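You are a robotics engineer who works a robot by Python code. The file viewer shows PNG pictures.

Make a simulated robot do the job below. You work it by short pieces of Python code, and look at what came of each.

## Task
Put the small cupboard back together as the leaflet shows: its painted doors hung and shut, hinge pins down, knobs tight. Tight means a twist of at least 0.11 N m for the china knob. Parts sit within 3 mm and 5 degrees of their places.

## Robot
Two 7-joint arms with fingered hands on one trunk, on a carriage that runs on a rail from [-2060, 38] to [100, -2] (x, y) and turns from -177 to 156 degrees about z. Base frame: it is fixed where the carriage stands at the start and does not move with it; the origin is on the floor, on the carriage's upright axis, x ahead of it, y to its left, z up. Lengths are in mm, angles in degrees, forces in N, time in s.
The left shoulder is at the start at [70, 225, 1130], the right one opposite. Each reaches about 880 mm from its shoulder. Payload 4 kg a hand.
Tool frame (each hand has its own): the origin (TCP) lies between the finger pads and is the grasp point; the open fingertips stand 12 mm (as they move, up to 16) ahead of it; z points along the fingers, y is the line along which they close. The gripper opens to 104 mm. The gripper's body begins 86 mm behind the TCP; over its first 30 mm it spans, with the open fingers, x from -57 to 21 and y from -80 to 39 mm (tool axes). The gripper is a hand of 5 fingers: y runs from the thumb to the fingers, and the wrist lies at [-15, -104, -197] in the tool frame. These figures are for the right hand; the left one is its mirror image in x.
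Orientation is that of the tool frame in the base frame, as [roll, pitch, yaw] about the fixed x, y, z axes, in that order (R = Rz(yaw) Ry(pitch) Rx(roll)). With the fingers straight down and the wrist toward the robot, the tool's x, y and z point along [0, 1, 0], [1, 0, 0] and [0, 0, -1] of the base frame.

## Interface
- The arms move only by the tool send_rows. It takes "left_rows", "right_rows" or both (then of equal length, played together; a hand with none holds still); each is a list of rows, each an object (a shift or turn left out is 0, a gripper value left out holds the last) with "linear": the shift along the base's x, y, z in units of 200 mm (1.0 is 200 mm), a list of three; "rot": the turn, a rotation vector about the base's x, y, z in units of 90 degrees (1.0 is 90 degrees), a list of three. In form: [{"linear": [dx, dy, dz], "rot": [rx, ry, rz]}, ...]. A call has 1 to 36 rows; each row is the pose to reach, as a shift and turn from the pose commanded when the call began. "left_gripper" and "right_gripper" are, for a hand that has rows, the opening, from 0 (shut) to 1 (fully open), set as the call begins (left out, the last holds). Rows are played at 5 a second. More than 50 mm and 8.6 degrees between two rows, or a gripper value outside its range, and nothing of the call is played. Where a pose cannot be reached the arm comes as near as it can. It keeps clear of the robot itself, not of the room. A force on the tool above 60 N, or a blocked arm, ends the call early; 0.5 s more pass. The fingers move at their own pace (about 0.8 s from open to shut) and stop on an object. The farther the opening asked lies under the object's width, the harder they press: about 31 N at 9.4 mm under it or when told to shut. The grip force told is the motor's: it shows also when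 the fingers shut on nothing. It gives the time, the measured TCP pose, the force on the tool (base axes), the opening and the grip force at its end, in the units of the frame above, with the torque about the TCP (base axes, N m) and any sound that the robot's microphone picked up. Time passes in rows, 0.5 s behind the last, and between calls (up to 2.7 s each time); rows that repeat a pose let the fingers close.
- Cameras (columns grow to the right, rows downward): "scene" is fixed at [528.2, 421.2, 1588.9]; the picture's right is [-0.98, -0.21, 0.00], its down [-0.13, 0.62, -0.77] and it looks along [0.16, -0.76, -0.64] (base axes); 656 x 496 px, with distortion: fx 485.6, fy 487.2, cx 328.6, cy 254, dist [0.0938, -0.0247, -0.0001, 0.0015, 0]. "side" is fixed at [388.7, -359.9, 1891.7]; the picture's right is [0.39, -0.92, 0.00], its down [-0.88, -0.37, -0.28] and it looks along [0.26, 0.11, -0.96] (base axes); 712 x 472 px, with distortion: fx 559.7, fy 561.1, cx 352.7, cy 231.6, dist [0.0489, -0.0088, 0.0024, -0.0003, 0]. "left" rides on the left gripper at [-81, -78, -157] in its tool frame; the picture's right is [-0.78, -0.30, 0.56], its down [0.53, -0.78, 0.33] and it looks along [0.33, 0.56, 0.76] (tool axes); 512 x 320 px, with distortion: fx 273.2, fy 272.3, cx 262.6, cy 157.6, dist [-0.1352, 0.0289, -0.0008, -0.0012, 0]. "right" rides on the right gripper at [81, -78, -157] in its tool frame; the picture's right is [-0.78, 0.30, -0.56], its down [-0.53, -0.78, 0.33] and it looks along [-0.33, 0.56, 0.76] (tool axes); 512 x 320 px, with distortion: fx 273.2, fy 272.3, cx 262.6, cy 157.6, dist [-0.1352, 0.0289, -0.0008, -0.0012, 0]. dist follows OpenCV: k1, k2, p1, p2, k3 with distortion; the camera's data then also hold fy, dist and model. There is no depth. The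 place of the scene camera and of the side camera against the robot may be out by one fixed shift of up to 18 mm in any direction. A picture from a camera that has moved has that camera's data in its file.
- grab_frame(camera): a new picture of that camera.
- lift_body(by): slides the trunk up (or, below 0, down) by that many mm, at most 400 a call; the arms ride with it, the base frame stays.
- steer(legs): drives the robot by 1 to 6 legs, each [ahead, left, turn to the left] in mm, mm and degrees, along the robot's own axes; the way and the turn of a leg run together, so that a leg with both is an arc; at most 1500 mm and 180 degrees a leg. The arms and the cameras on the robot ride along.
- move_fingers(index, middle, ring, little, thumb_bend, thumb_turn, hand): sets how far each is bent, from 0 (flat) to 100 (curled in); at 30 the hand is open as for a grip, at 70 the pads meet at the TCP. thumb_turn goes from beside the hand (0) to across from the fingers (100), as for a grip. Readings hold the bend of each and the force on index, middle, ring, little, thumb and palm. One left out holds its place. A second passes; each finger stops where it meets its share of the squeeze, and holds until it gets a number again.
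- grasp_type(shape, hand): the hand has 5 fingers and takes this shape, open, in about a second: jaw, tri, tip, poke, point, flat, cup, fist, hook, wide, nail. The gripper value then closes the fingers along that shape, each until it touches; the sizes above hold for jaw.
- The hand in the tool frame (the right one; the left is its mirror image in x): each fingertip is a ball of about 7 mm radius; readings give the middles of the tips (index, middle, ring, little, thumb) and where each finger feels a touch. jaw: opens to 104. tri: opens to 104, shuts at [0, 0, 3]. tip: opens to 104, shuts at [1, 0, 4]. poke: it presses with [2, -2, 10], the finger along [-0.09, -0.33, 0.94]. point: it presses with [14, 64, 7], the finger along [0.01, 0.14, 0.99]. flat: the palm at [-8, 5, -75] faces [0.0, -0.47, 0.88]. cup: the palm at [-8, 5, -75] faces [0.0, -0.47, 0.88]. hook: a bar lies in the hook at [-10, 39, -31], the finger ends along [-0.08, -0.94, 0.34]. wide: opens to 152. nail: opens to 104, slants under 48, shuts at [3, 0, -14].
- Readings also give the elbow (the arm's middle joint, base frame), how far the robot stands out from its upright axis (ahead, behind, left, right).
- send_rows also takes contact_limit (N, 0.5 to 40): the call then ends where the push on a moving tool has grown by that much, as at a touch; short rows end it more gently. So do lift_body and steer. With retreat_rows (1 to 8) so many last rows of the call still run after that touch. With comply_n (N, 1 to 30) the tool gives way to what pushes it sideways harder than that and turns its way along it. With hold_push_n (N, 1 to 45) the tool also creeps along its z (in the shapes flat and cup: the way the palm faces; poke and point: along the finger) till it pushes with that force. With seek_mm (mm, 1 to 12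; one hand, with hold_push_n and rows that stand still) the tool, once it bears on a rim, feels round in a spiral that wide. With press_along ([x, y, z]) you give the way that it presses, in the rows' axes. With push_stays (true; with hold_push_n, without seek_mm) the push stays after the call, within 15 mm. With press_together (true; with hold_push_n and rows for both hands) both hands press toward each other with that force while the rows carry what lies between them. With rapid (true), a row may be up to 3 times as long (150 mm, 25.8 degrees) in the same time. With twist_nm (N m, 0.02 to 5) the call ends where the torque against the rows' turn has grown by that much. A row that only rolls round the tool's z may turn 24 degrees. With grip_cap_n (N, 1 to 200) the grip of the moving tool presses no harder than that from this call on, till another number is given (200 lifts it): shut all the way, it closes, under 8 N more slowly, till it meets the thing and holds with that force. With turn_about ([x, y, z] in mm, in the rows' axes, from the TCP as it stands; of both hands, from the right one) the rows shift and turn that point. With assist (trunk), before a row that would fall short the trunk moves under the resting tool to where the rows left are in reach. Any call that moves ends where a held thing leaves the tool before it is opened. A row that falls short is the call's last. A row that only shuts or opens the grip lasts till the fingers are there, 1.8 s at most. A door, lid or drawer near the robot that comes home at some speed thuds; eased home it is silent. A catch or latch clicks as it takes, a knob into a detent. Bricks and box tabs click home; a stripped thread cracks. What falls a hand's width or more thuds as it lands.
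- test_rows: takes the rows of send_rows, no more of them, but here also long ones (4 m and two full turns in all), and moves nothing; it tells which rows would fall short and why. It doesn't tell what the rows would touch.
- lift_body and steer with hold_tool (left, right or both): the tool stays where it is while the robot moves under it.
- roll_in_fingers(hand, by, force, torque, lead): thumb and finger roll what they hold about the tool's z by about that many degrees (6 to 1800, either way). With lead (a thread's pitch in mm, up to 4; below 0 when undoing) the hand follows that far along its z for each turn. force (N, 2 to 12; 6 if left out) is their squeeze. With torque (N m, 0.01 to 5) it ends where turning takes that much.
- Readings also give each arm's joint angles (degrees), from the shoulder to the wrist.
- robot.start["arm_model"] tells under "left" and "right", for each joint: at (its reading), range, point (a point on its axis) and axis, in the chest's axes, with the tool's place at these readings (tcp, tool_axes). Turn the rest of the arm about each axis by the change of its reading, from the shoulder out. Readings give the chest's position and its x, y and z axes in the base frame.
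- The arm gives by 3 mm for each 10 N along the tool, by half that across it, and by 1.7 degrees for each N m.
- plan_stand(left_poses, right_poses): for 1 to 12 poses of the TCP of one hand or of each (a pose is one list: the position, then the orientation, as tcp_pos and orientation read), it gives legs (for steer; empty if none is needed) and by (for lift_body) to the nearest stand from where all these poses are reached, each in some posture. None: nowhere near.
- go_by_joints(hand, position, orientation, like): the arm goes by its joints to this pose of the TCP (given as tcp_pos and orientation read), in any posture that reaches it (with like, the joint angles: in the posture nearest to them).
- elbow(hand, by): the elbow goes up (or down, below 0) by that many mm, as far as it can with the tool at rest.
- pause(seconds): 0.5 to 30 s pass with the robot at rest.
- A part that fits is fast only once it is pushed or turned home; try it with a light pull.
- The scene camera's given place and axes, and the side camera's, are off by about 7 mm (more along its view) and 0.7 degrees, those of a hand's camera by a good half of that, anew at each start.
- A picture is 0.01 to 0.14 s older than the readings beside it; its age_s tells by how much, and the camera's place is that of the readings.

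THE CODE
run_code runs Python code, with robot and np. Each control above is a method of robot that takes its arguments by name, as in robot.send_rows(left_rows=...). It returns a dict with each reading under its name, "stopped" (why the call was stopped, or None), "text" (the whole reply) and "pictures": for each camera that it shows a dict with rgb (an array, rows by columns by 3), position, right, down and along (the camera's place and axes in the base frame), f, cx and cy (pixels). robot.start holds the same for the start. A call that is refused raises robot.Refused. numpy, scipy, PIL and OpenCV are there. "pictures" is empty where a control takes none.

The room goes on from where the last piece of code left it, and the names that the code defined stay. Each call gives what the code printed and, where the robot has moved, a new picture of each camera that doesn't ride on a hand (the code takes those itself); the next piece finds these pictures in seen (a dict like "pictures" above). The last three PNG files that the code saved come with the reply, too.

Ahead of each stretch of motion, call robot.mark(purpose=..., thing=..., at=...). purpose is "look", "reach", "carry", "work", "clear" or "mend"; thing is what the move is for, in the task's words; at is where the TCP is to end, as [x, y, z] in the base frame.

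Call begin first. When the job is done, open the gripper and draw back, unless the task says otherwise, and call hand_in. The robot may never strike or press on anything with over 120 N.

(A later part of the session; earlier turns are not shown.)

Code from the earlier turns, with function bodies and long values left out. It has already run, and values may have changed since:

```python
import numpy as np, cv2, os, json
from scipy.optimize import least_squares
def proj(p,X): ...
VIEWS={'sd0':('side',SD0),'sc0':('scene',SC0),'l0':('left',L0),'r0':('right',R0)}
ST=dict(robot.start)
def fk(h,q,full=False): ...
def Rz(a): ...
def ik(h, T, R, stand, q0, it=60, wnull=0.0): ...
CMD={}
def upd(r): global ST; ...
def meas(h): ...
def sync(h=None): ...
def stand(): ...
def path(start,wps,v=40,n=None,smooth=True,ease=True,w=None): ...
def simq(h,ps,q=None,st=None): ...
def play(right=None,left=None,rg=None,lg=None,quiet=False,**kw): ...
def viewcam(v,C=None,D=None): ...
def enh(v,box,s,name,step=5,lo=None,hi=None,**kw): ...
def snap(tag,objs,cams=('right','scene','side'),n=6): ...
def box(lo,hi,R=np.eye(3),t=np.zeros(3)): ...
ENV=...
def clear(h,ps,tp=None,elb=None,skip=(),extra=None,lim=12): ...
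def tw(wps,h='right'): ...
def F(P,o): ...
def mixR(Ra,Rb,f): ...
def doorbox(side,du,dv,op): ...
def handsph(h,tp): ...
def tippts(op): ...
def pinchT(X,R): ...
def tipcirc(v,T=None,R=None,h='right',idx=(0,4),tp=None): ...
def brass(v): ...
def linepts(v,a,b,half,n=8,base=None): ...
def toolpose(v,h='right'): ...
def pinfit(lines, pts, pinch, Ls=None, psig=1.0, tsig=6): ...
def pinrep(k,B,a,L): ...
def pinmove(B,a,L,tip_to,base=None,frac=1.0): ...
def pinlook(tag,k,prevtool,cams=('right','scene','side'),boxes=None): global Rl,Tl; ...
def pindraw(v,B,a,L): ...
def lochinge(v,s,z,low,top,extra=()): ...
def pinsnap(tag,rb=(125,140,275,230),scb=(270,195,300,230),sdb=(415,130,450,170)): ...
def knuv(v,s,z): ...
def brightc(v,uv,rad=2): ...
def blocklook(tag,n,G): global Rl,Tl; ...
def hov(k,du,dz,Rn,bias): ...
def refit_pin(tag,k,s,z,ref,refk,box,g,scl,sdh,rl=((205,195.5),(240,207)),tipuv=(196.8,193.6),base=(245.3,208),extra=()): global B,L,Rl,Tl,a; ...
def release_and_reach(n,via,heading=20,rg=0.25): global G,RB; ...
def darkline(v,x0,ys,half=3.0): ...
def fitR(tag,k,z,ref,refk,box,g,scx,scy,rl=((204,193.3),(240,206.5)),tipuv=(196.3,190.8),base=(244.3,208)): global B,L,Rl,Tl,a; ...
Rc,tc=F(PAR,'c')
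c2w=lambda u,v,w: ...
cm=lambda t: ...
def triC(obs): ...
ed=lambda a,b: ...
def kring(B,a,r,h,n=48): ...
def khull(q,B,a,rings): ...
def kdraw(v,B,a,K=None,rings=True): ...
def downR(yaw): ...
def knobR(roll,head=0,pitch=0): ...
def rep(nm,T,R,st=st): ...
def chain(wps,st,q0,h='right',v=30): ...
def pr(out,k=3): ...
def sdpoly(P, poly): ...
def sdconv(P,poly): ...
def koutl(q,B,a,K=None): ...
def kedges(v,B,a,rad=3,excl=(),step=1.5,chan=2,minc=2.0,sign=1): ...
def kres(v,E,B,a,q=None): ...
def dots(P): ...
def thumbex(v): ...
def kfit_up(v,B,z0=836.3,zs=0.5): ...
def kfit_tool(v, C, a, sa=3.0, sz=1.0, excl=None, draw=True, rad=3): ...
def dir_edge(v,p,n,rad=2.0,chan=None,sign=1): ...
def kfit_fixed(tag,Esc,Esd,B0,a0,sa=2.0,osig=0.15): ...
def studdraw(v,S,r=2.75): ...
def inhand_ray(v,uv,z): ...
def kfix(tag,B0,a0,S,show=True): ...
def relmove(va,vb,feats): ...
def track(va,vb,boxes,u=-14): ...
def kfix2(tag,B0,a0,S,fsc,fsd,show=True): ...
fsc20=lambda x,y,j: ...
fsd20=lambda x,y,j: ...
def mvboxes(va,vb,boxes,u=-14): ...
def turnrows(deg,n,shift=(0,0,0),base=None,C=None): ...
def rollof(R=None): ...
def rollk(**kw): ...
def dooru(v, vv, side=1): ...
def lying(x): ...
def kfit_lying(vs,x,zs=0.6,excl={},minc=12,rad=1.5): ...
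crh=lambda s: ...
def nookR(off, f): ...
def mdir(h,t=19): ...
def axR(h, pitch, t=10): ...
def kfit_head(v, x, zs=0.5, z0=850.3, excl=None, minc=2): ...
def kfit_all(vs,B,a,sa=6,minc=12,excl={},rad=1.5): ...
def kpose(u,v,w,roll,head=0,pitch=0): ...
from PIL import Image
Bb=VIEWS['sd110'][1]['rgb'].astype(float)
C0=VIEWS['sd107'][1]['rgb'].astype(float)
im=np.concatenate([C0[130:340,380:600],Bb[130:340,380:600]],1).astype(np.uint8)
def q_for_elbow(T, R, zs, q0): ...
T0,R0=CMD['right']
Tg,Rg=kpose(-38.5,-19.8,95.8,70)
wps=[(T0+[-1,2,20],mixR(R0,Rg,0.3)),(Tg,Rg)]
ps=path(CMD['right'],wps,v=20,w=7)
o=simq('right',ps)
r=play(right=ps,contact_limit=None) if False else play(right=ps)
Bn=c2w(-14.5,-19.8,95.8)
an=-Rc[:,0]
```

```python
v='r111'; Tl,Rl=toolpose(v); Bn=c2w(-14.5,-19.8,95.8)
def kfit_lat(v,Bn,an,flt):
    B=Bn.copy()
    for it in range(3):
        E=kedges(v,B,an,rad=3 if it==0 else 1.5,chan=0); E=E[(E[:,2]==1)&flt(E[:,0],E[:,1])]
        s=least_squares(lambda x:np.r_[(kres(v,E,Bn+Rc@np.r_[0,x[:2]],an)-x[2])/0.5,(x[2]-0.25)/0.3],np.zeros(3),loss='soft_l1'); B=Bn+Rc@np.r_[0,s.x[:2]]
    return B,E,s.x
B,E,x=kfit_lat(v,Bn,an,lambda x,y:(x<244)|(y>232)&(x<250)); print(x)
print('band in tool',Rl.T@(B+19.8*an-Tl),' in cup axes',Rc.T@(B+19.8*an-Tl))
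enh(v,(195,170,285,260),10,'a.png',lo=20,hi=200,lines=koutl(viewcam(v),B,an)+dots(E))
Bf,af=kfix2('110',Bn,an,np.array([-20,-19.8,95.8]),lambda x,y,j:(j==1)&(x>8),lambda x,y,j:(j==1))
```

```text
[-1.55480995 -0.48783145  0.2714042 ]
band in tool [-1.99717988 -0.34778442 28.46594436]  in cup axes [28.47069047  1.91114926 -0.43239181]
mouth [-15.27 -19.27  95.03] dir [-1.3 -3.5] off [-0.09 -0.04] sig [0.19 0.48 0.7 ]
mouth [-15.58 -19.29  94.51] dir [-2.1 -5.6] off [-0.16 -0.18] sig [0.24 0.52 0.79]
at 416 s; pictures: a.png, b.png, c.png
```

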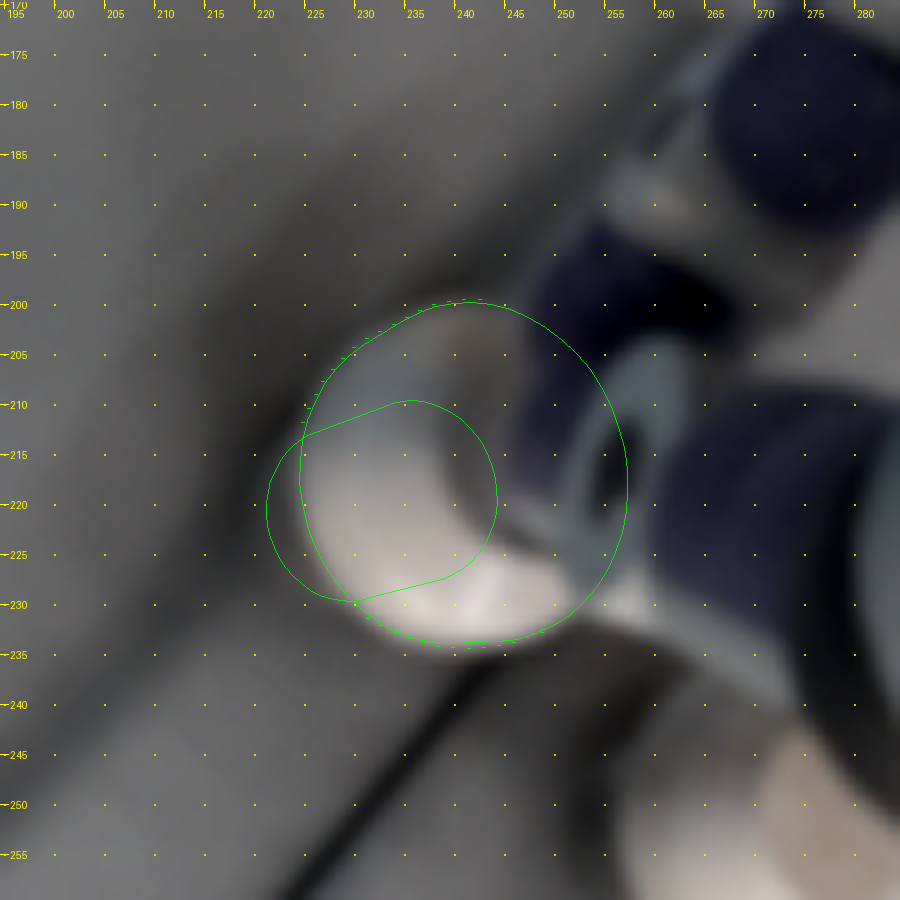

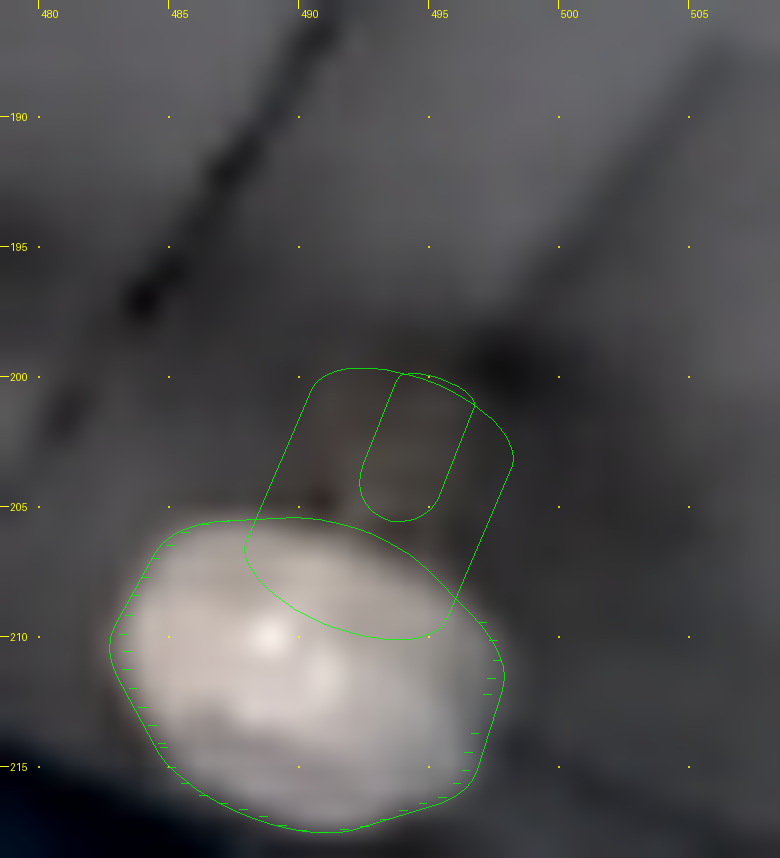

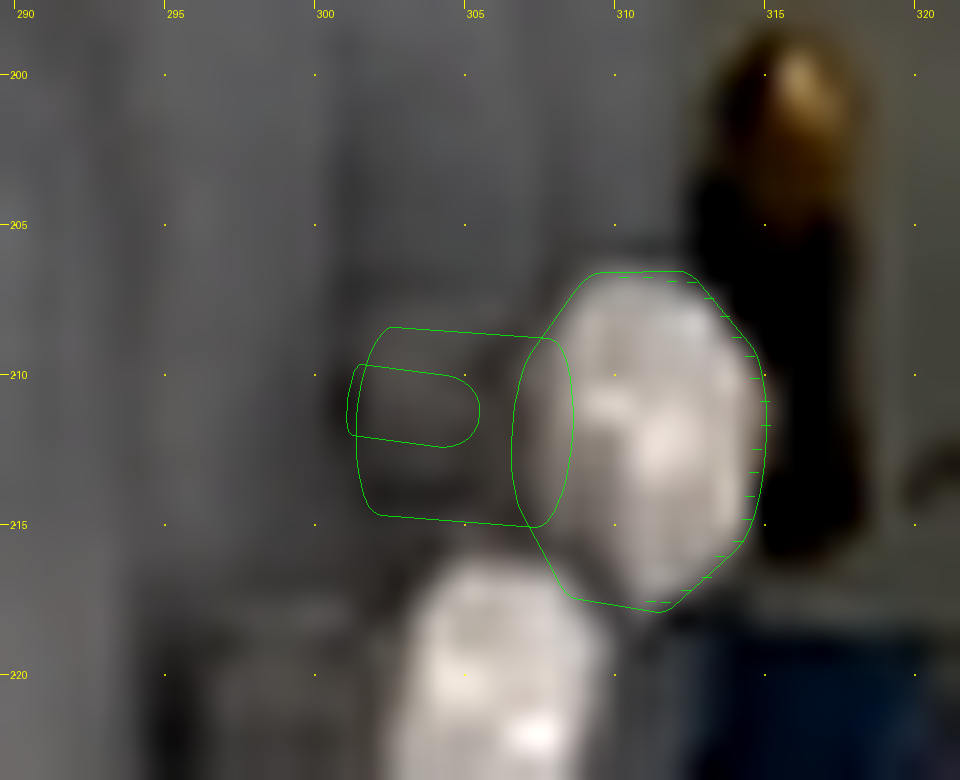

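```python
def kpos(tag,u,v,fsc=lambda x,y,j:(j==1)&(x>8),fsd=lambda x,y,j:(j==1)):
    B=c2w(u,v,95.8); a=-Rc[:,0]
    for it in range(3):
        Esc=kedges('sc'+tag,B,a,rad=1.2,step=0.8,chan=0,minc=14); Esd=kedges('sd'+tag,B,a,rad=1.2,step=0.8,chan=0,minc=14)
        m=proj(viewcam('sc'+tag),B)[0]; n=proj(viewcam('sd'+tag),B)[0]
        Esc=Esc[fsc(Esc[:,0]-m[0],Esc[:,1]-m[1],Esc[:,2])]; Esd=Esd[fsd(Esd[:,0]-n[0],Esd[:,1]-n[1],Esd[:,2])]
        s=least_squares(lambda x: np.r_[(kres('sc'+tag,Esc,x[:3],a)-x[3])/0.25,(kres('sd'+tag,Esd,x[:3],a)-x[4])/0.25,x[3:]/0.15],np.r_[B,0,0],loss='soft_l1'); B=s.x[:3]
    return (Rc.T@(B-tc)).round(2),s.x[3:].round(2),len(Esc),len(Esd)
print('R',kpos('110',-15,-19.5)); print('L',kpos('110',-13,19.8,fsc=lambda x,y,j:(j==1)&(x>8)&(y>-1))); print('L106',kpos('106',-13,19.8))
```

```text
R (array([-15.65, -18.59,  96.36]), array([-0.14, -0.14]), 22, 40)
L (array([-13.15,  19.89,  92.15]), array([-0.57, -0.18]), 10, 34)
L106 (array([-14.98,  19.87,  95.88]), array([-0.23, -0.12]), 18, 37)
at 416 s; pictures: none, as the robot has not moved
```

```python
T0,R0=CMD['right']; d=Rc@np.array([24.6,1.9,-0.4])
ps=[(T0+Rc@np.array([1,0.8,-0.2]),R0),(T0+Rc@np.array([4,1.6,-0.4]),R0)]+[(T0+Rc@np.array([u,1.9,-0.4]),R0) for u in (11,18,23,24.6)]
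robot.mark(purpose='mend',thing='china knob',at=ps[-1][0].round().tolist())
r=play(right=ps,rg=0.35)
print(ST['right_fingertips'])
snap('112',[],cams=('right','scene','side'))
Ck,ak=kfit_tool('r112',np.array([0,0,3.5]),np.array([0,0,-1.]),sa=1.0)
print([dooru('sd112',v) for v in (-60,-30,-15,15,30,60)],cm('112'))
```

```text
right t 417.5 stopped: None | tcp [ 772.2 -476.2  949.8] err [-1.2 -2.1 -1.5] [ 0.2  0.2 -0.1] | F [0.6, -0.4, -0.1] M [-0.01, -0.03, 0.0] | w 37.2 0.2 [0.0, 0.0, 0.1, 0.0, 0.0, 0.0] 
    q [107.1, 98.1, -119.8, 107.0, 32.8, -43.4, -136.5] elbow [285.0, -539.1, 1107.5] chest z 1129.4
   * right joints allow a turn about the tool's z of : [50.0, -130.0]
[[-0.2, 25.7, 3.4], [-9.2, -4.4, -47.1], [-25.3, -6.9, -54.8], [-35.5, -8.5, -61.5], [0.2, -25.6, 3.1]]
band in tool [ 0.66 -0.29  3.99] mouth in tool [ 0.94 -0.26 23.79] tilt of mouth dir (x,y) deg [0.8 0.1] n 75 off 0.35 rms 0.34
[np.float64(-14.0), np.float64(-13.3), np.float64(-12.8), np.float64(-15.0), np.float64(-15.0), np.float64(-15.0)] [(array([ 0.1 , -0.42], dtype=float32), 0.943), (array([ 0.1 , -0.36], dtype=float32), 0.96), (array([-0.37, -0.02], dtype=float32), 0.975)]
at 417 s; pictures: scene, side, a.png
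```

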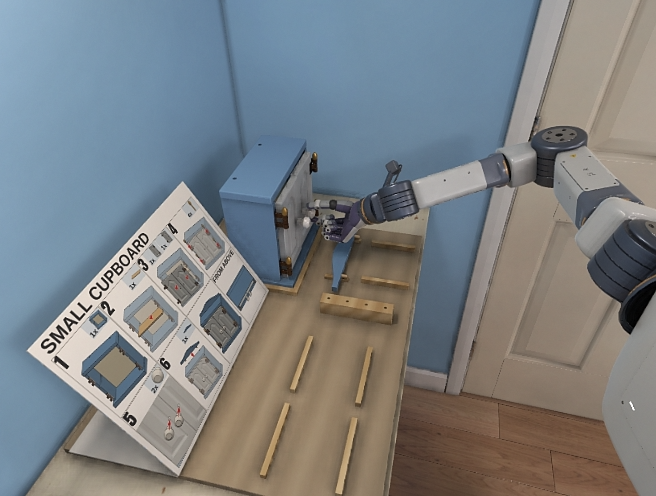

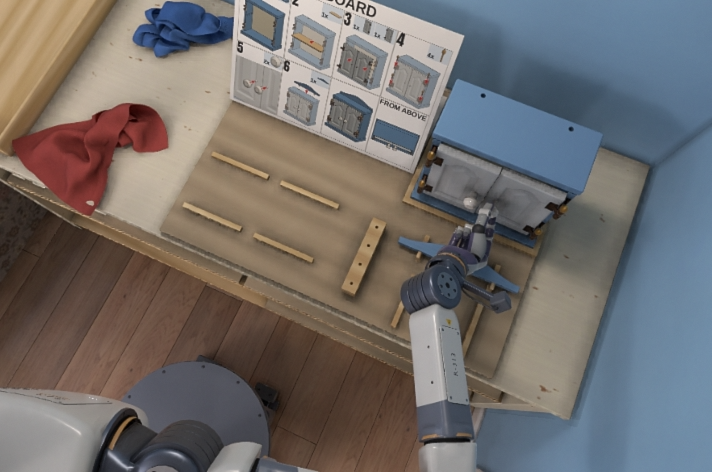

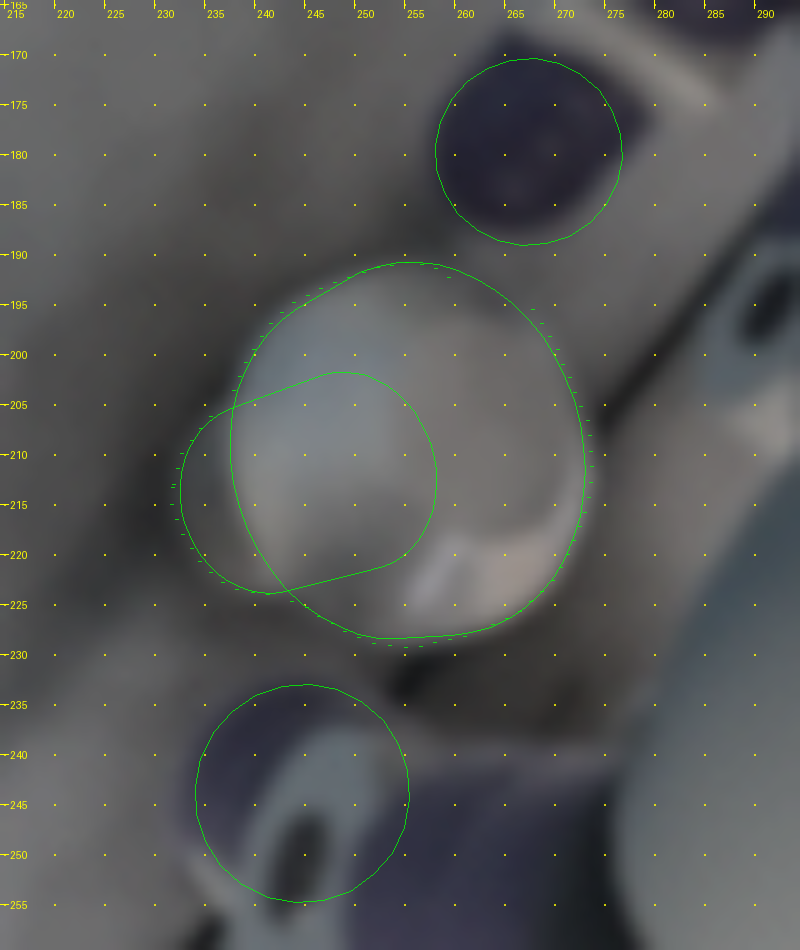

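```python
T0,R0=CMD['right']
robot.mark(purpose='work',thing='china knob',at=(T0+Rc@np.array([-4,0,0])).round().tolist())
ps=[(T0,R0)]*3+[(T0+Rc@np.array([u,0,0]),R0) for u in (-1.5,-3,-4)]
r=play(right=ps,rg=0,grip_cap_n=8)
snap('113',[],cams=('right','scene','side'))
Ck,ak=kfit_tool('r113',Ck,ak,sa=1.0)
print([dooru('sd113',v) for v in (-60,-30,-15,15,30,60)],cm('113'))
```

```text
right t 419.5 stopped: None | tcp [ 769.9 -476.8  950.2] err [ 0.5 -2.8 -1.1] [ 0.2  0.2 -0.1] | F [0.4, -0.7, -0.4] M [-0.03, 0.01, 0.01] | w 21.8 3.9 [3.3, 0.0, 0.1, 0.0, 2.4, 0.1] 
    q [107.0, 98.7, -119.6, 107.6, 32.6, -43.5, -136.5] elbow [282.0, -536.7, 1110.2] chest z 1129.5
   * right_touch : [[0.3, 12.7, 3.6], None, None, None, [0.0, -13.2, 2.5]]
   * right joints allow a turn about the tool's z of : [50.0, -130.0]
band in tool [ 0.68 -0.79  3.99] mouth in tool [ 0.6  -1.01 23.79] tilt of mouth dir (x,y) deg [-0.2 -0.6] n 62 off 0.3 rms 0.31
[np.float64(-15.8), np.float64(-15.9), np.float64(-15.7), np.float64(-15.0), np.float64(-15.0), np.float64(-14.9)] [(array([ 0.11, -0.42], dtype=float32), 0.943), (array([ 0.11, -0.35], dtype=float32), 0.959), (array([-0.37, -0.02], dtype=float32), 0.975)]
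at 419 s; pictures: scene, side, a.png
```

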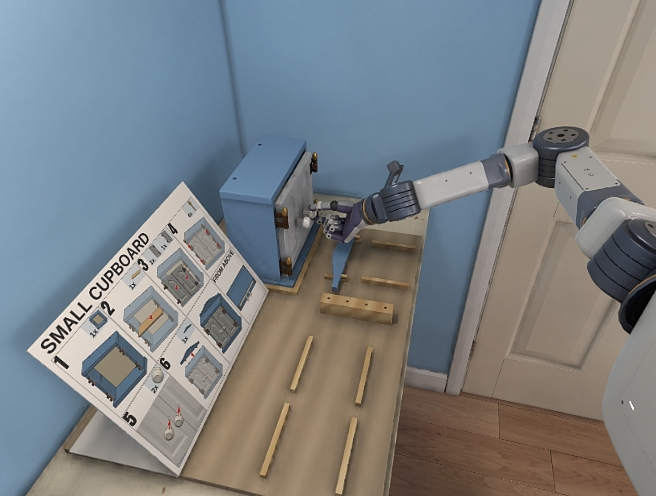

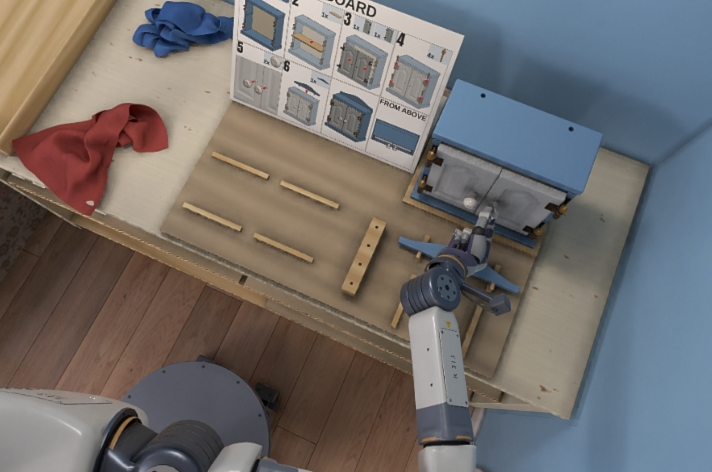

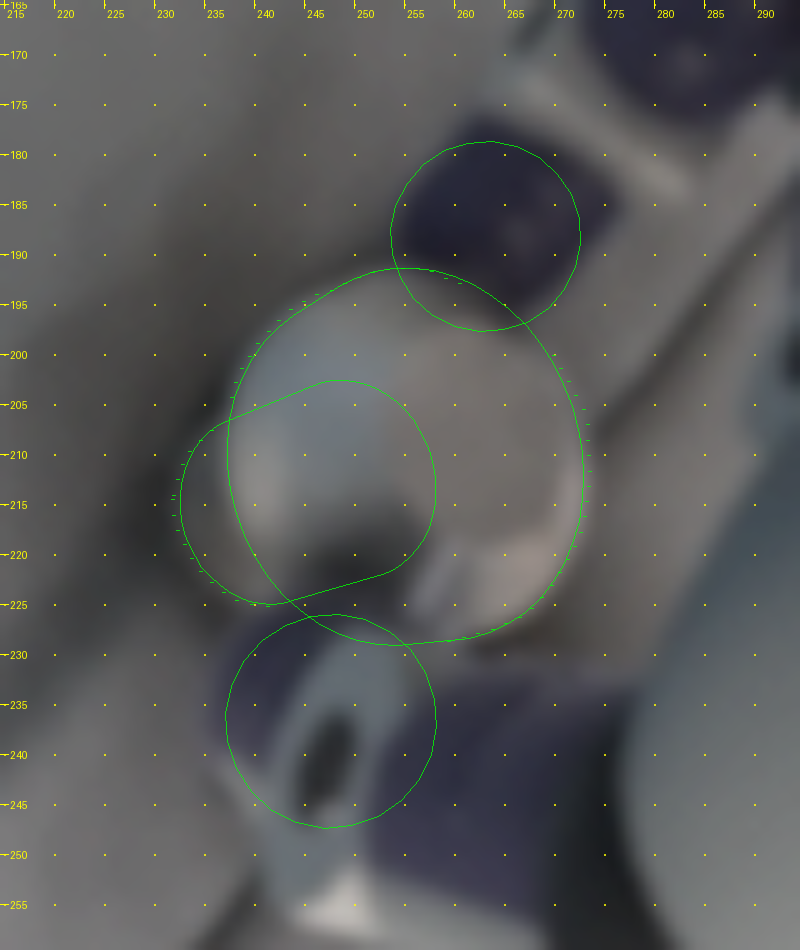

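```python
T0,R0=CMD['right']
robot.mark(purpose='work',thing='china knob',at=(T0+Rc@np.array([6.5,0,0])).round().tolist())
ps=[(T0+Rc@np.array([u,0,0]),R0) for u in (1.5,3,3.6)]
r=play(right=ps,rg=0,grip_cap_n=8)
r=rollk(by=360,force=8,lead=1.5)
snap('114',[],cams=('right','scene','side'))
Ck2,ak2=kfit_tool('r114',Ck,ak,sa=1.0)
print([dooru('sd114',v) for v in (-60,-30,-15,15,30,60)],cm('114'))
Bn=c2w(-14,-19.8,95.8); m=proj(viewcam('sc114'),Bn)[0].astype(int)
enh('sc114',(m[0]-12,m[1]-13,m[0]+20,m[1]+13),30,'c.png',lo=30,hi=170,lines=koutl(viewcam('sc114'),Bn,an))
```

```text
right t 420.5 stopped: None | tcp [ 773.3 -476.1  949.5] err [ 0.3 -2.  -1.8] [ 0.1  0.3 -0.2] | F [-0.8, -1.2, 0.0] M [-0.02, 0.02, -0.06] | w 23.4 5.0 [5.3, 0.1, 0.0, 0.0, 3.5, 0.0] 
    q [106.8, 98.1, -119.5, 107.1, 32.9, -43.5, -136.5] elbow [284.3, -536.9, 1107.7] chest z 1129.4
   * right_touch : [[0.2, 14.0, 4.2], None, None, None, [-0.6, -12.9, 3.9]]
   * right joints allow a turn about the tool's z of : [50.0, -130.0]
t 439.1 stopped: None | tcp [774.8, -474.8, 951.2] roll 70.2 w 31.8 [6.4, 20.6, 4.6] [-4.9, -23.6, 2.9]
* fingers rolled : 360.0
* strokes : 9
band in tool [ 1.91  0.08 -0.51] mouth in tool [ 1.68 -0.06 19.28] tilt of mouth dir (x,y) deg [-0.7 -0.4] n 74 off 0.29 rms 0.33
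[np.float64(-16.1), np.float64(-16.4), np.float64(-16.5), np.float64(-15.0), np.float64(-15.0), np.float64(-15.1)] [(array([ 0.13, -0.42], dtype=float32), 0.943), (array([ 0.11, -0.36], dtype=float32), 0.96), (array([-0.37, -0.02], dtype=float32), 0.975)]
at 439 s; pictures: scene, side, a.png, c.png
```

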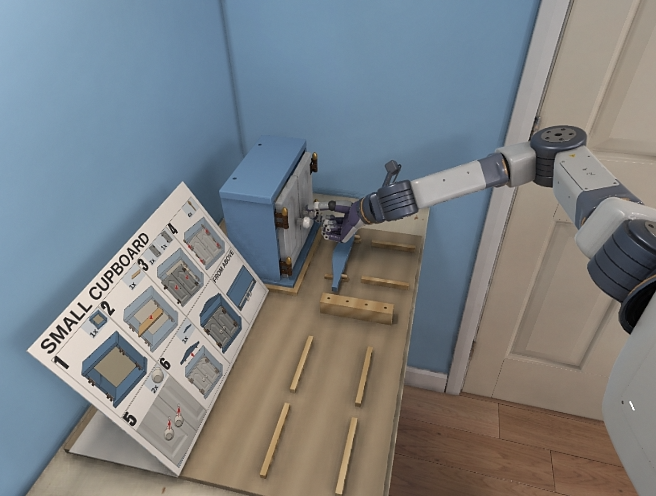

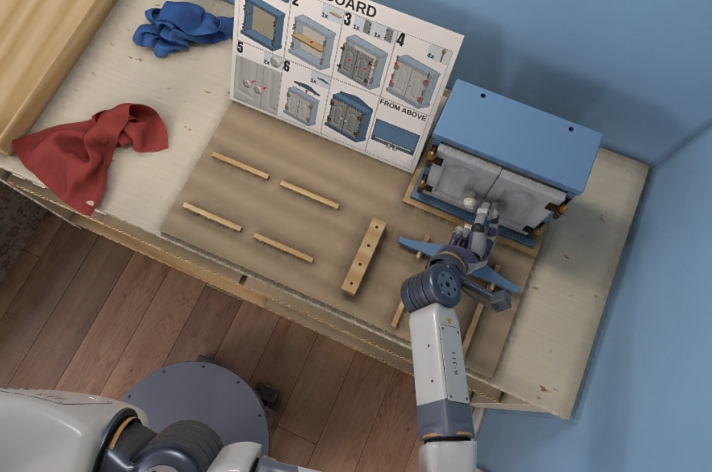

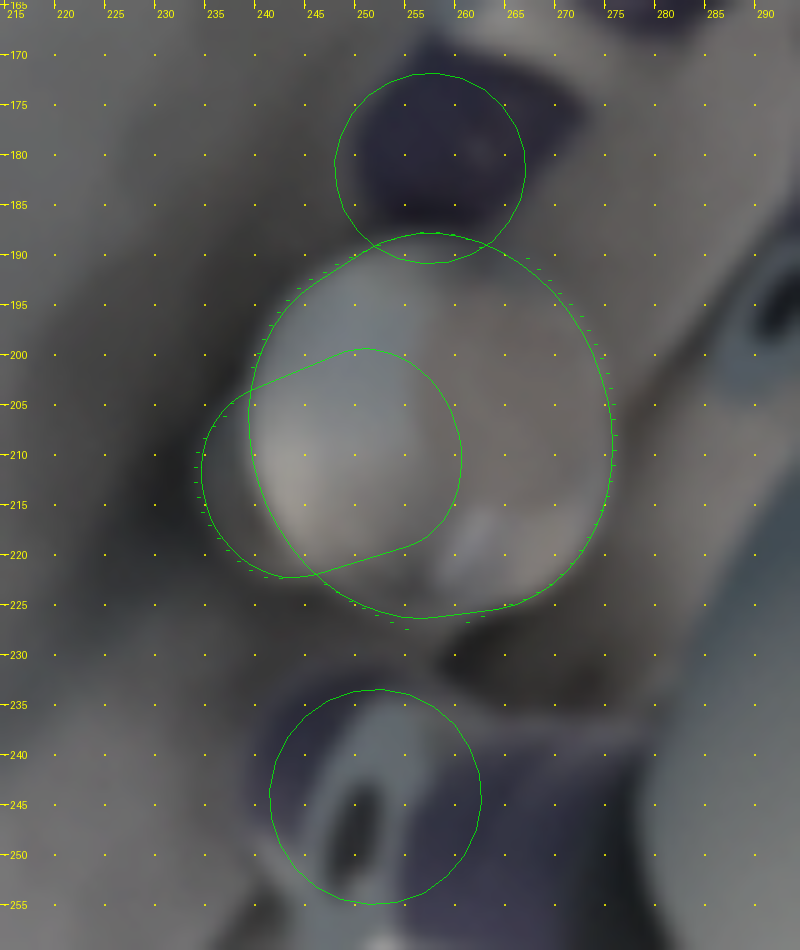

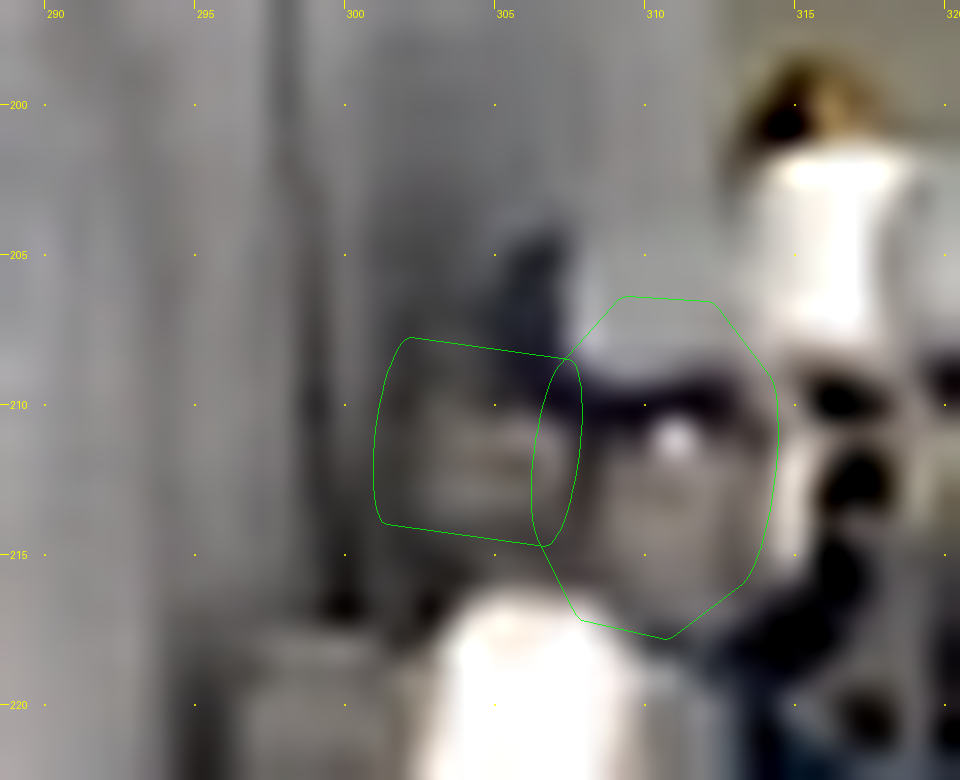

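```python
sync('right'); T0,R0=CMD['right']
robot.mark(purpose='work',thing='china knob',at=(T0+Rc@np.array([-3.5,-1,0])).round().tolist())
d=Rc@np.array([-3.5,-1.1,0.2])
r=play(right=[(T0+d*f,R0) for f in (0.6,1)])
r=rollk(by=280,force=8)
snap('115',[],cams=('right','scene','side'))
Ck2,ak2=kfit_tool('r115',np.array([0.7,0,2]),ak,sa=1.0,sz=3)
print([dooru('sd115',v) for v in (-60,-30,-15,15,30,60)],cm('115'))
Bn=c2w(-14,-19.8,95.8); m=proj(viewcam('sc115'),Bn)[0].astype(int)
enh('sc115',(m[0]-12,m[1]-13,m[0]+20,m[1]+13),30,'c.png',lo=30,hi=170,lines=koutl(viewcam('sc115'),Bn,an))
```

```text
right t 439.8 stopped: None | tcp [ 771.5 -476.3  949.8] err [ 0.2 -0.5 -1.6] [0. 0. 0.] | F [0.2, -0.3, 0.3] M [-0.01, 0.02, -0.04] | w 32.8 0.0 [0.0, 0.0, 0.0, 0.0, 0.0, 0.0] 
    q [106.7, 98.4, -119.2, 107.2, 33.0, -43.3, -136.8] elbow [283.1, -535.7, 1110.6] chest z 1129.4
   * right joints allow a turn about the tool's z of : [50.0, -130.0]
t 458.8 stopped: None | tcp [771.7, -475.8, 950.0] roll 70.2 w 24.6 [8.7, 19.6, 4.9] [-9.3, -20.0, 2.9]
* left_mean force : [-0.03, 0.01, -0.1]
* right_mean force : [0.03, 0.14, 0.04]
* fingers rolled : 285.0
* strokes : 8
band in tool [ 2.25 -0.19 -1.41] mouth in tool [ 1.59 -0.31 18.38] tilt of mouth dir (x,y) deg [-1.9 -0.3] n 75 off 0.15 rms 0.37
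[np.float64(-17.7), np.float64(-19.6), np.float64(-18.7), np.float64(-15.0), np.float64(-15.0), np.float64(-15.0)] [(array([ 0.09, -0.42], dtype=float32), 0.943), (array([ 0.08, -0.33], dtype=float32), 0.96), (array([-0.39, -0.  ], dtype=float32), 0.983)]
at 459 s; pictures: scene, side, a.png, c.png
```

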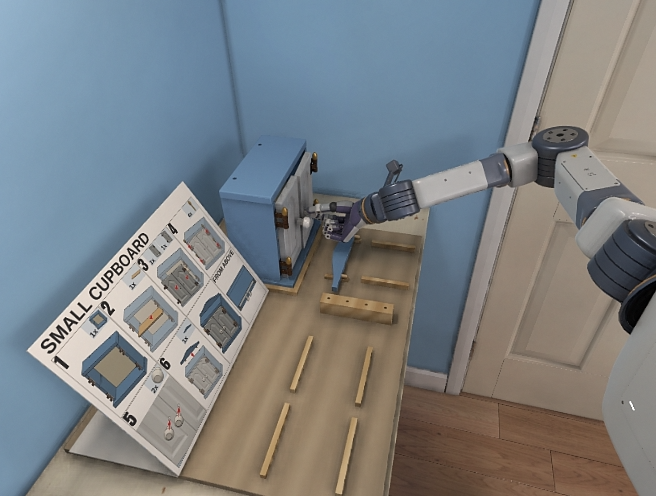

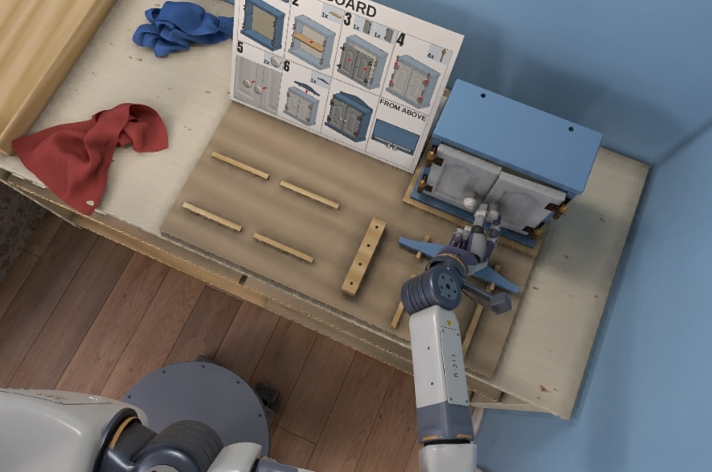

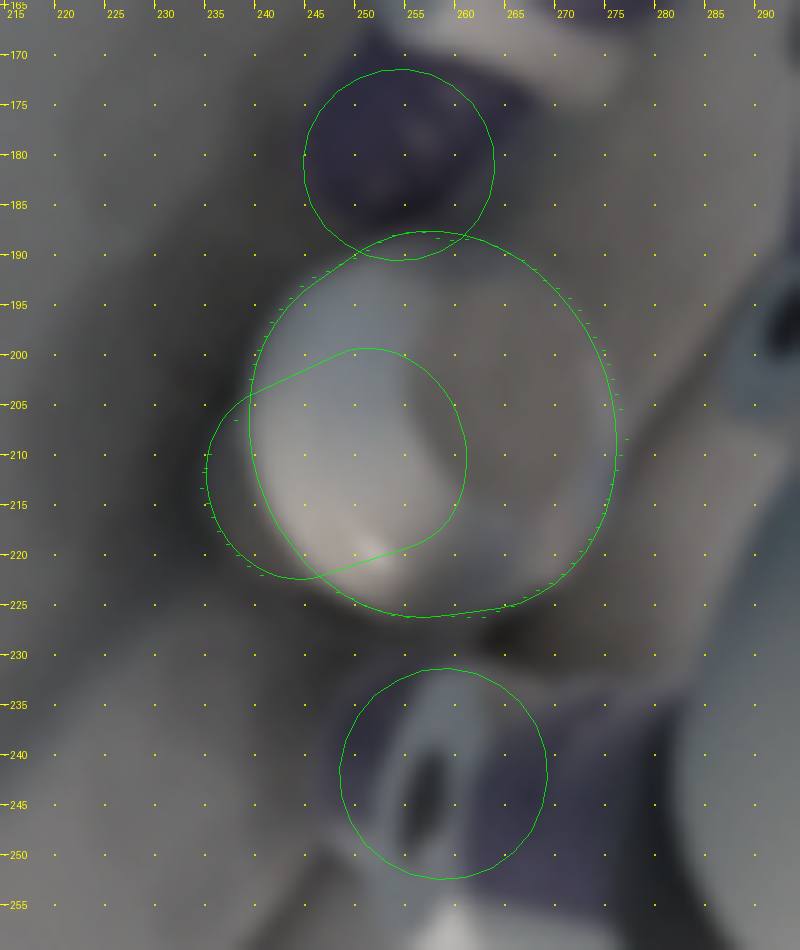

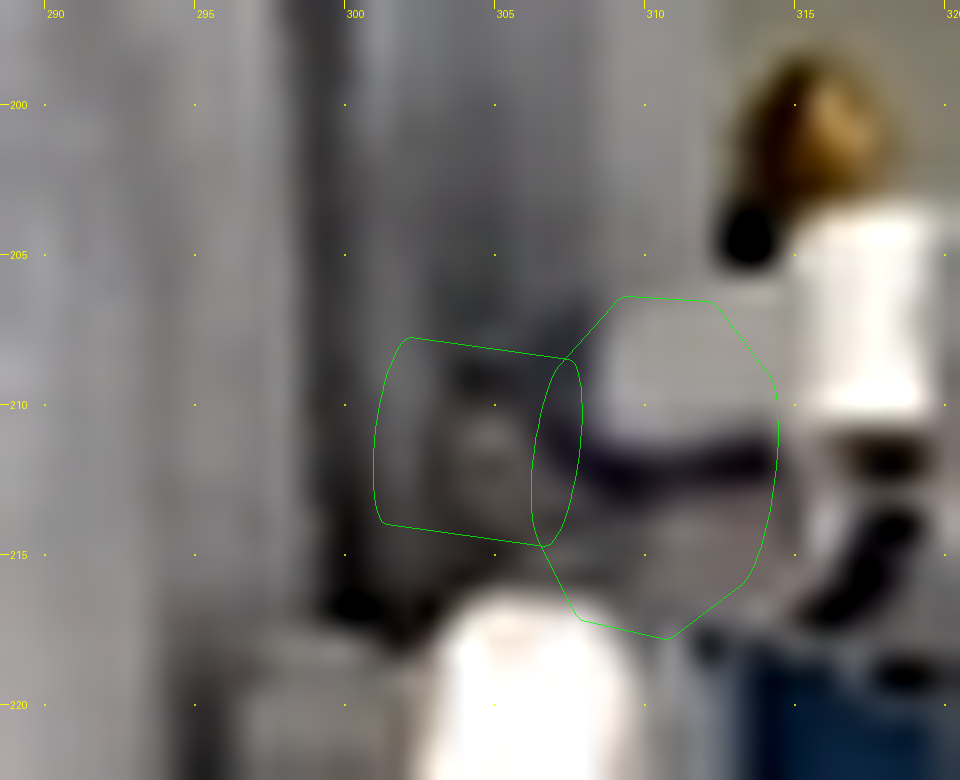

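```python
sync('right'); T0,R0=CMD['right']
d=Rc@np.array([-4.2,-1.3,0.4])
ps=[(T0+d*f,R0@Rz(-22*f)) for f in (0.15,0.45,0.8,1)]
robot.mark(purpose='reach',thing='china knob',at=ps[-1][0].round().tolist())
r=play(right=ps,rg=0.31)
print(ST['right_fingertips'],rollof())
snap('116',[],cams=('right','scene','side'))
Ck2,ak2=kfit_tool('r116',np.array([0.3,0,3]),ak,sa=1.0,sz=3)
print([dooru('sd116',v) for v in (-60,-30,-15,15,30,60)],cm('116'))
```

```text
right t 460.0 stopped: None | tcp [ 766.3 -478.2  951.3] err [-1.2 -1.2  0.9] [-0.1 -0.2  0.3] | F [-0.2, 0.2, 0.0] M [0.01, 0.03, 0.0] | w 29.5 0.0 [0.1, 0.0, 0.0, 0.0, 0.0, 0.0] 
    q [102.1, 95.3, -120.7, 110.0, 13.2, -54.8, -135.4] elbow [299.8, -534.7, 1117.7] chest z 1129.4
   * right joints allow a turn about the tool's z of : [70.0, -110.0]
[[1.1, 22.8, 4.0], [-9.2, -3.9, -46.8], [-25.1, -6.9, -55.0], [-36.7, -7.9, -61.9], [-0.8, -23.7, 3.3]] 48.100004687024324
band in tool [ 0.21 -0.62  4.27] mouth in tool [-0.33 -1.06 24.05] tilt of mouth dir (x,y) deg [-1.6 -1.3] n 70 off 0.22 rms 0.36
[np.float64(-17.7), np.float64(-19.6), np.float64(-18.7), np.float64(-15.0), np.float64(-15.0), np.float64(-15.0)] [(array([ 0.13, -0.46], dtype=float32), 0.951), (array([ 0.09, -0.33], dtype=float32), 0.961), (array([-0.37,  0.01], dtype=float32), 0.981)]
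at 460 s; pictures: scene, side, a.png
```

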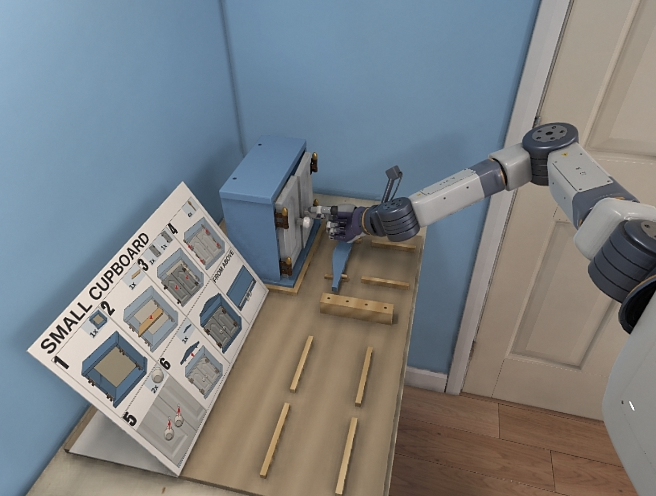

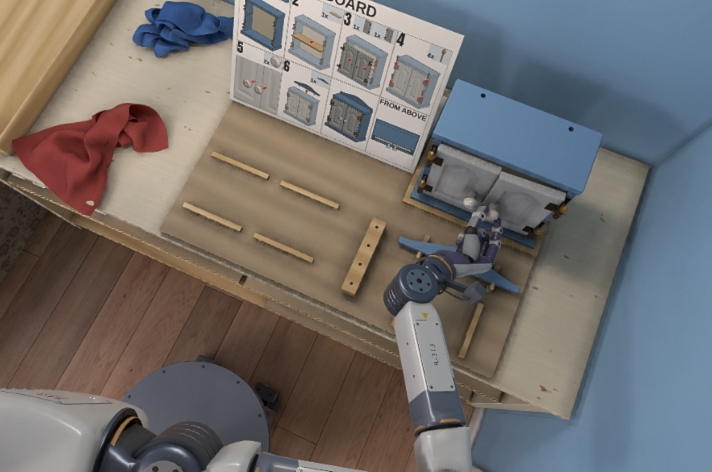

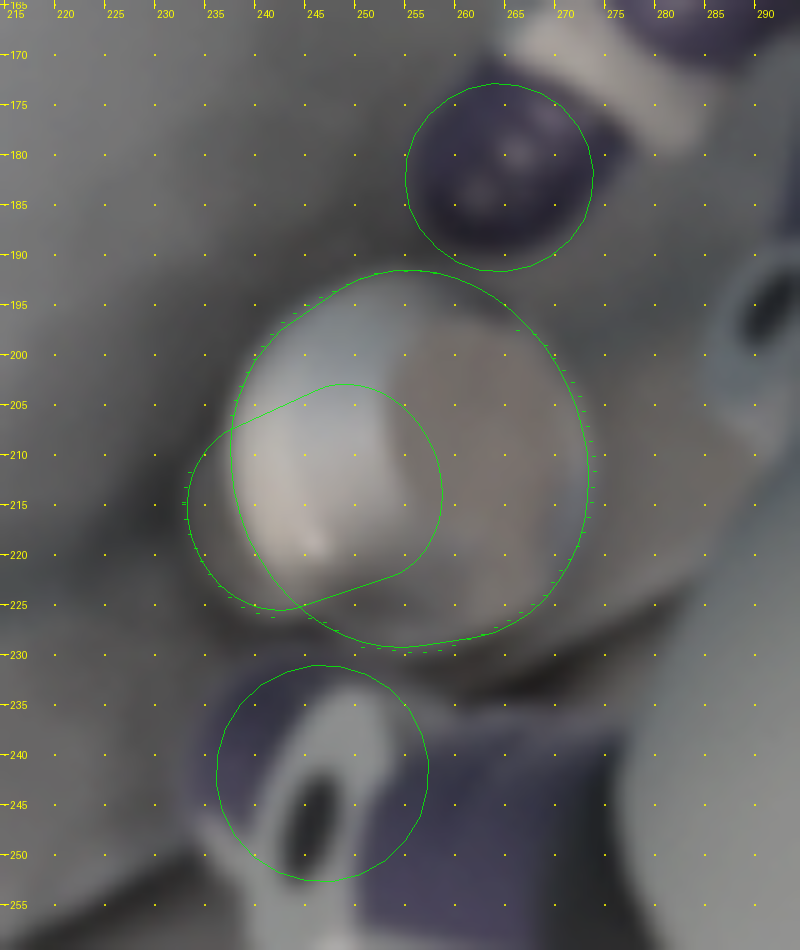

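```python
Ck=np.array([0.2,-0.3,4.0])
robot.mark(purpose='work',thing='china knob',at=(CMD['right'][0]+Rc@np.array([4.5,0,0])).round().tolist())
r=play(right=[CMD['right']]*4,rg=0,grip_cap_n=14)
M0=np.array(r['right_moment'])
ps=turnrows(48,16); ps=[(T+Rc@np.array([4.2,0,0])*min(1,(i+1)/4),R) for i,(T,R) in enumerate(ps)]
o=simq('right',ps); pr(o,5)
r=play(right=ps,twist_nm=0.15)
print('roll',rollof(),ST['right_fingertips'][0],ST['right_fingertips'][4])
snap('117',[],cams=('right','scene','side'))
print([dooru('sd117',v) for v in (-60,-30,-15,15,30,60)],cm('117'))
```

```text
right t 461.9 stopped: None | tcp [ 766.4 -478.1  950.9] err [-1.1 -1.1  0.5] [-0.  -0.1  0.2] | F [-0.2, 1.1, 0.4] M [0.07, 0.05, 0.01] | w 18.9 14.0 [14.7, 0.1, 0.0, 0.1, 13.5, 0.1] 
    q [102.1, 95.2, -120.8, 110.0, 13.3, -54.9, -135.3] elbow [299.8, -534.7, 1117.7] chest z 1129.4
   * left_mean force : [0.01, -0.15, -0.14]
   * right_mean force : [0.01, 0.25, -0.14]
   * right_touch : [[1.0, 12.7, 4.4], None, None, None, [-0.5, -12.8, 2.7]]
   * right joints allow a turn about the tool's z of : [70.0, -110.0]
   0 [99, 94, -118, 109, 16, -54, -134] 0.0 [301, -535, 1119]
   5 [90, 96, -105, 108, 28, -45, -133] 0.0 [291, -538, 1124]
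   10 [83, 98, -97, 105, 43, -35, -134] 0.0 [281, -540, 1130]
   15 [76, 99, -90, 102, 63, -25, -140] 0.0 [273, -541, 1138]
right t 466.6 stopped: stopped in row 14 (right hand): the torque grew by the amount asked; the commanded pose is now the measured one | tcp [ 770.2 -478.   951.5] err [-1.5 -1.2  1. ] [-8.9  0.1 -0. ] | F [-0.1, 0.8, 0.3] M [-0.15, 0.01, -0.01] | w 17.1 13.9 [14.3, 0.1, 0.0, 0.0, 13.3, 0.0] 
    q [101.9, 100.2, -112.6, 104.0, 51.5, -34.0, -140.0] elbow [270.8, -538.8, 1113.1] chest z 1129.5
   * right_touch : [[0.5, 11.5, 5.3], None, None, None, [-0.3, -12.7, 1.7]]
   * right joints allow a turn about the tool's z of : [30.0, -150.0]
   * stopped in row 14 (right hand) : the torque grew by the amount asked; the commanded pose is now the measured one
roll 87.30049501063617 [0.4, 15.9, 3.8] [-1.4, -17.9, 2.3]
[np.float64(-15.4), np.float64(-15.5), np.float64(-15.5), np.float64(-15.0), np.float64(-14.8), np.float64(-15.1)] [(array([ 0.11, -0.42], dtype=float32), 0.944), (array([ 0.07, -0.35], dtype=float32), 0.957), (array([-0.38,  0.01], dtype=float32), 0.981)]
at 467 s; pictures: scene, side
```

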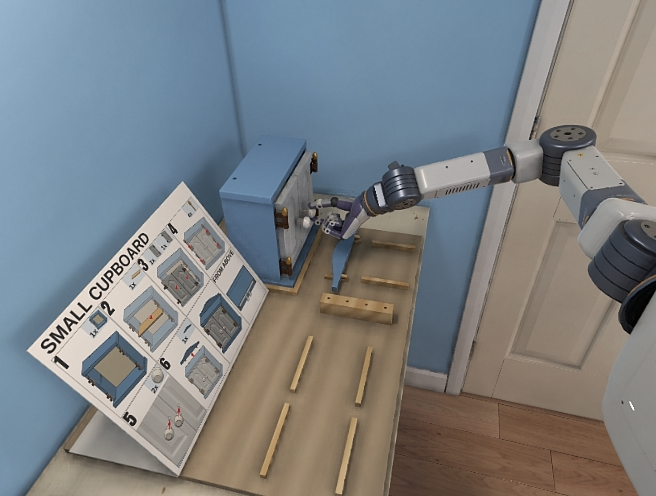

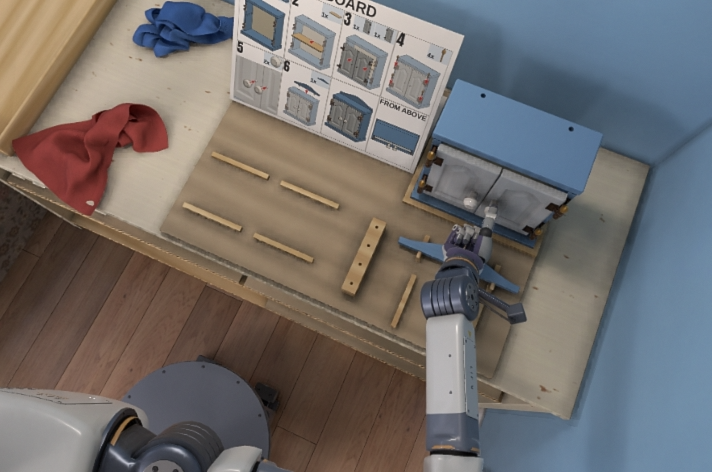

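```python
ms=[]
for i in range(3):
    r=upd(robot.pause(seconds=0.5)); ms.append(r['right_moment']); print(r['right_moment'],r['right_ft_force'],r['left_moment'],[k for k in r if 'mean' in k])
print(np.mean(ms,0))
```

```text
[-0.15, 0.03, -0.04] [-0.2, -0.6, 0.0] [-0.03, -0.01, -0.02] ['left_mean force', 'right_mean force']
[-0.13, 0.04, -0.04] [0.2, 0.4, -1.1] [-0.01, 0.01, 0.01] ['left_mean force', 'right_mean force']
[-0.15, 0.05, -0.02] [-0.3, 0.7, 1.1] [0.0, -0.01, 0.01] ['left_mean force', 'right_mean force']
[-0.14333333  0.04       -0.03333333]
at 468 s; pictures: scene, side
```

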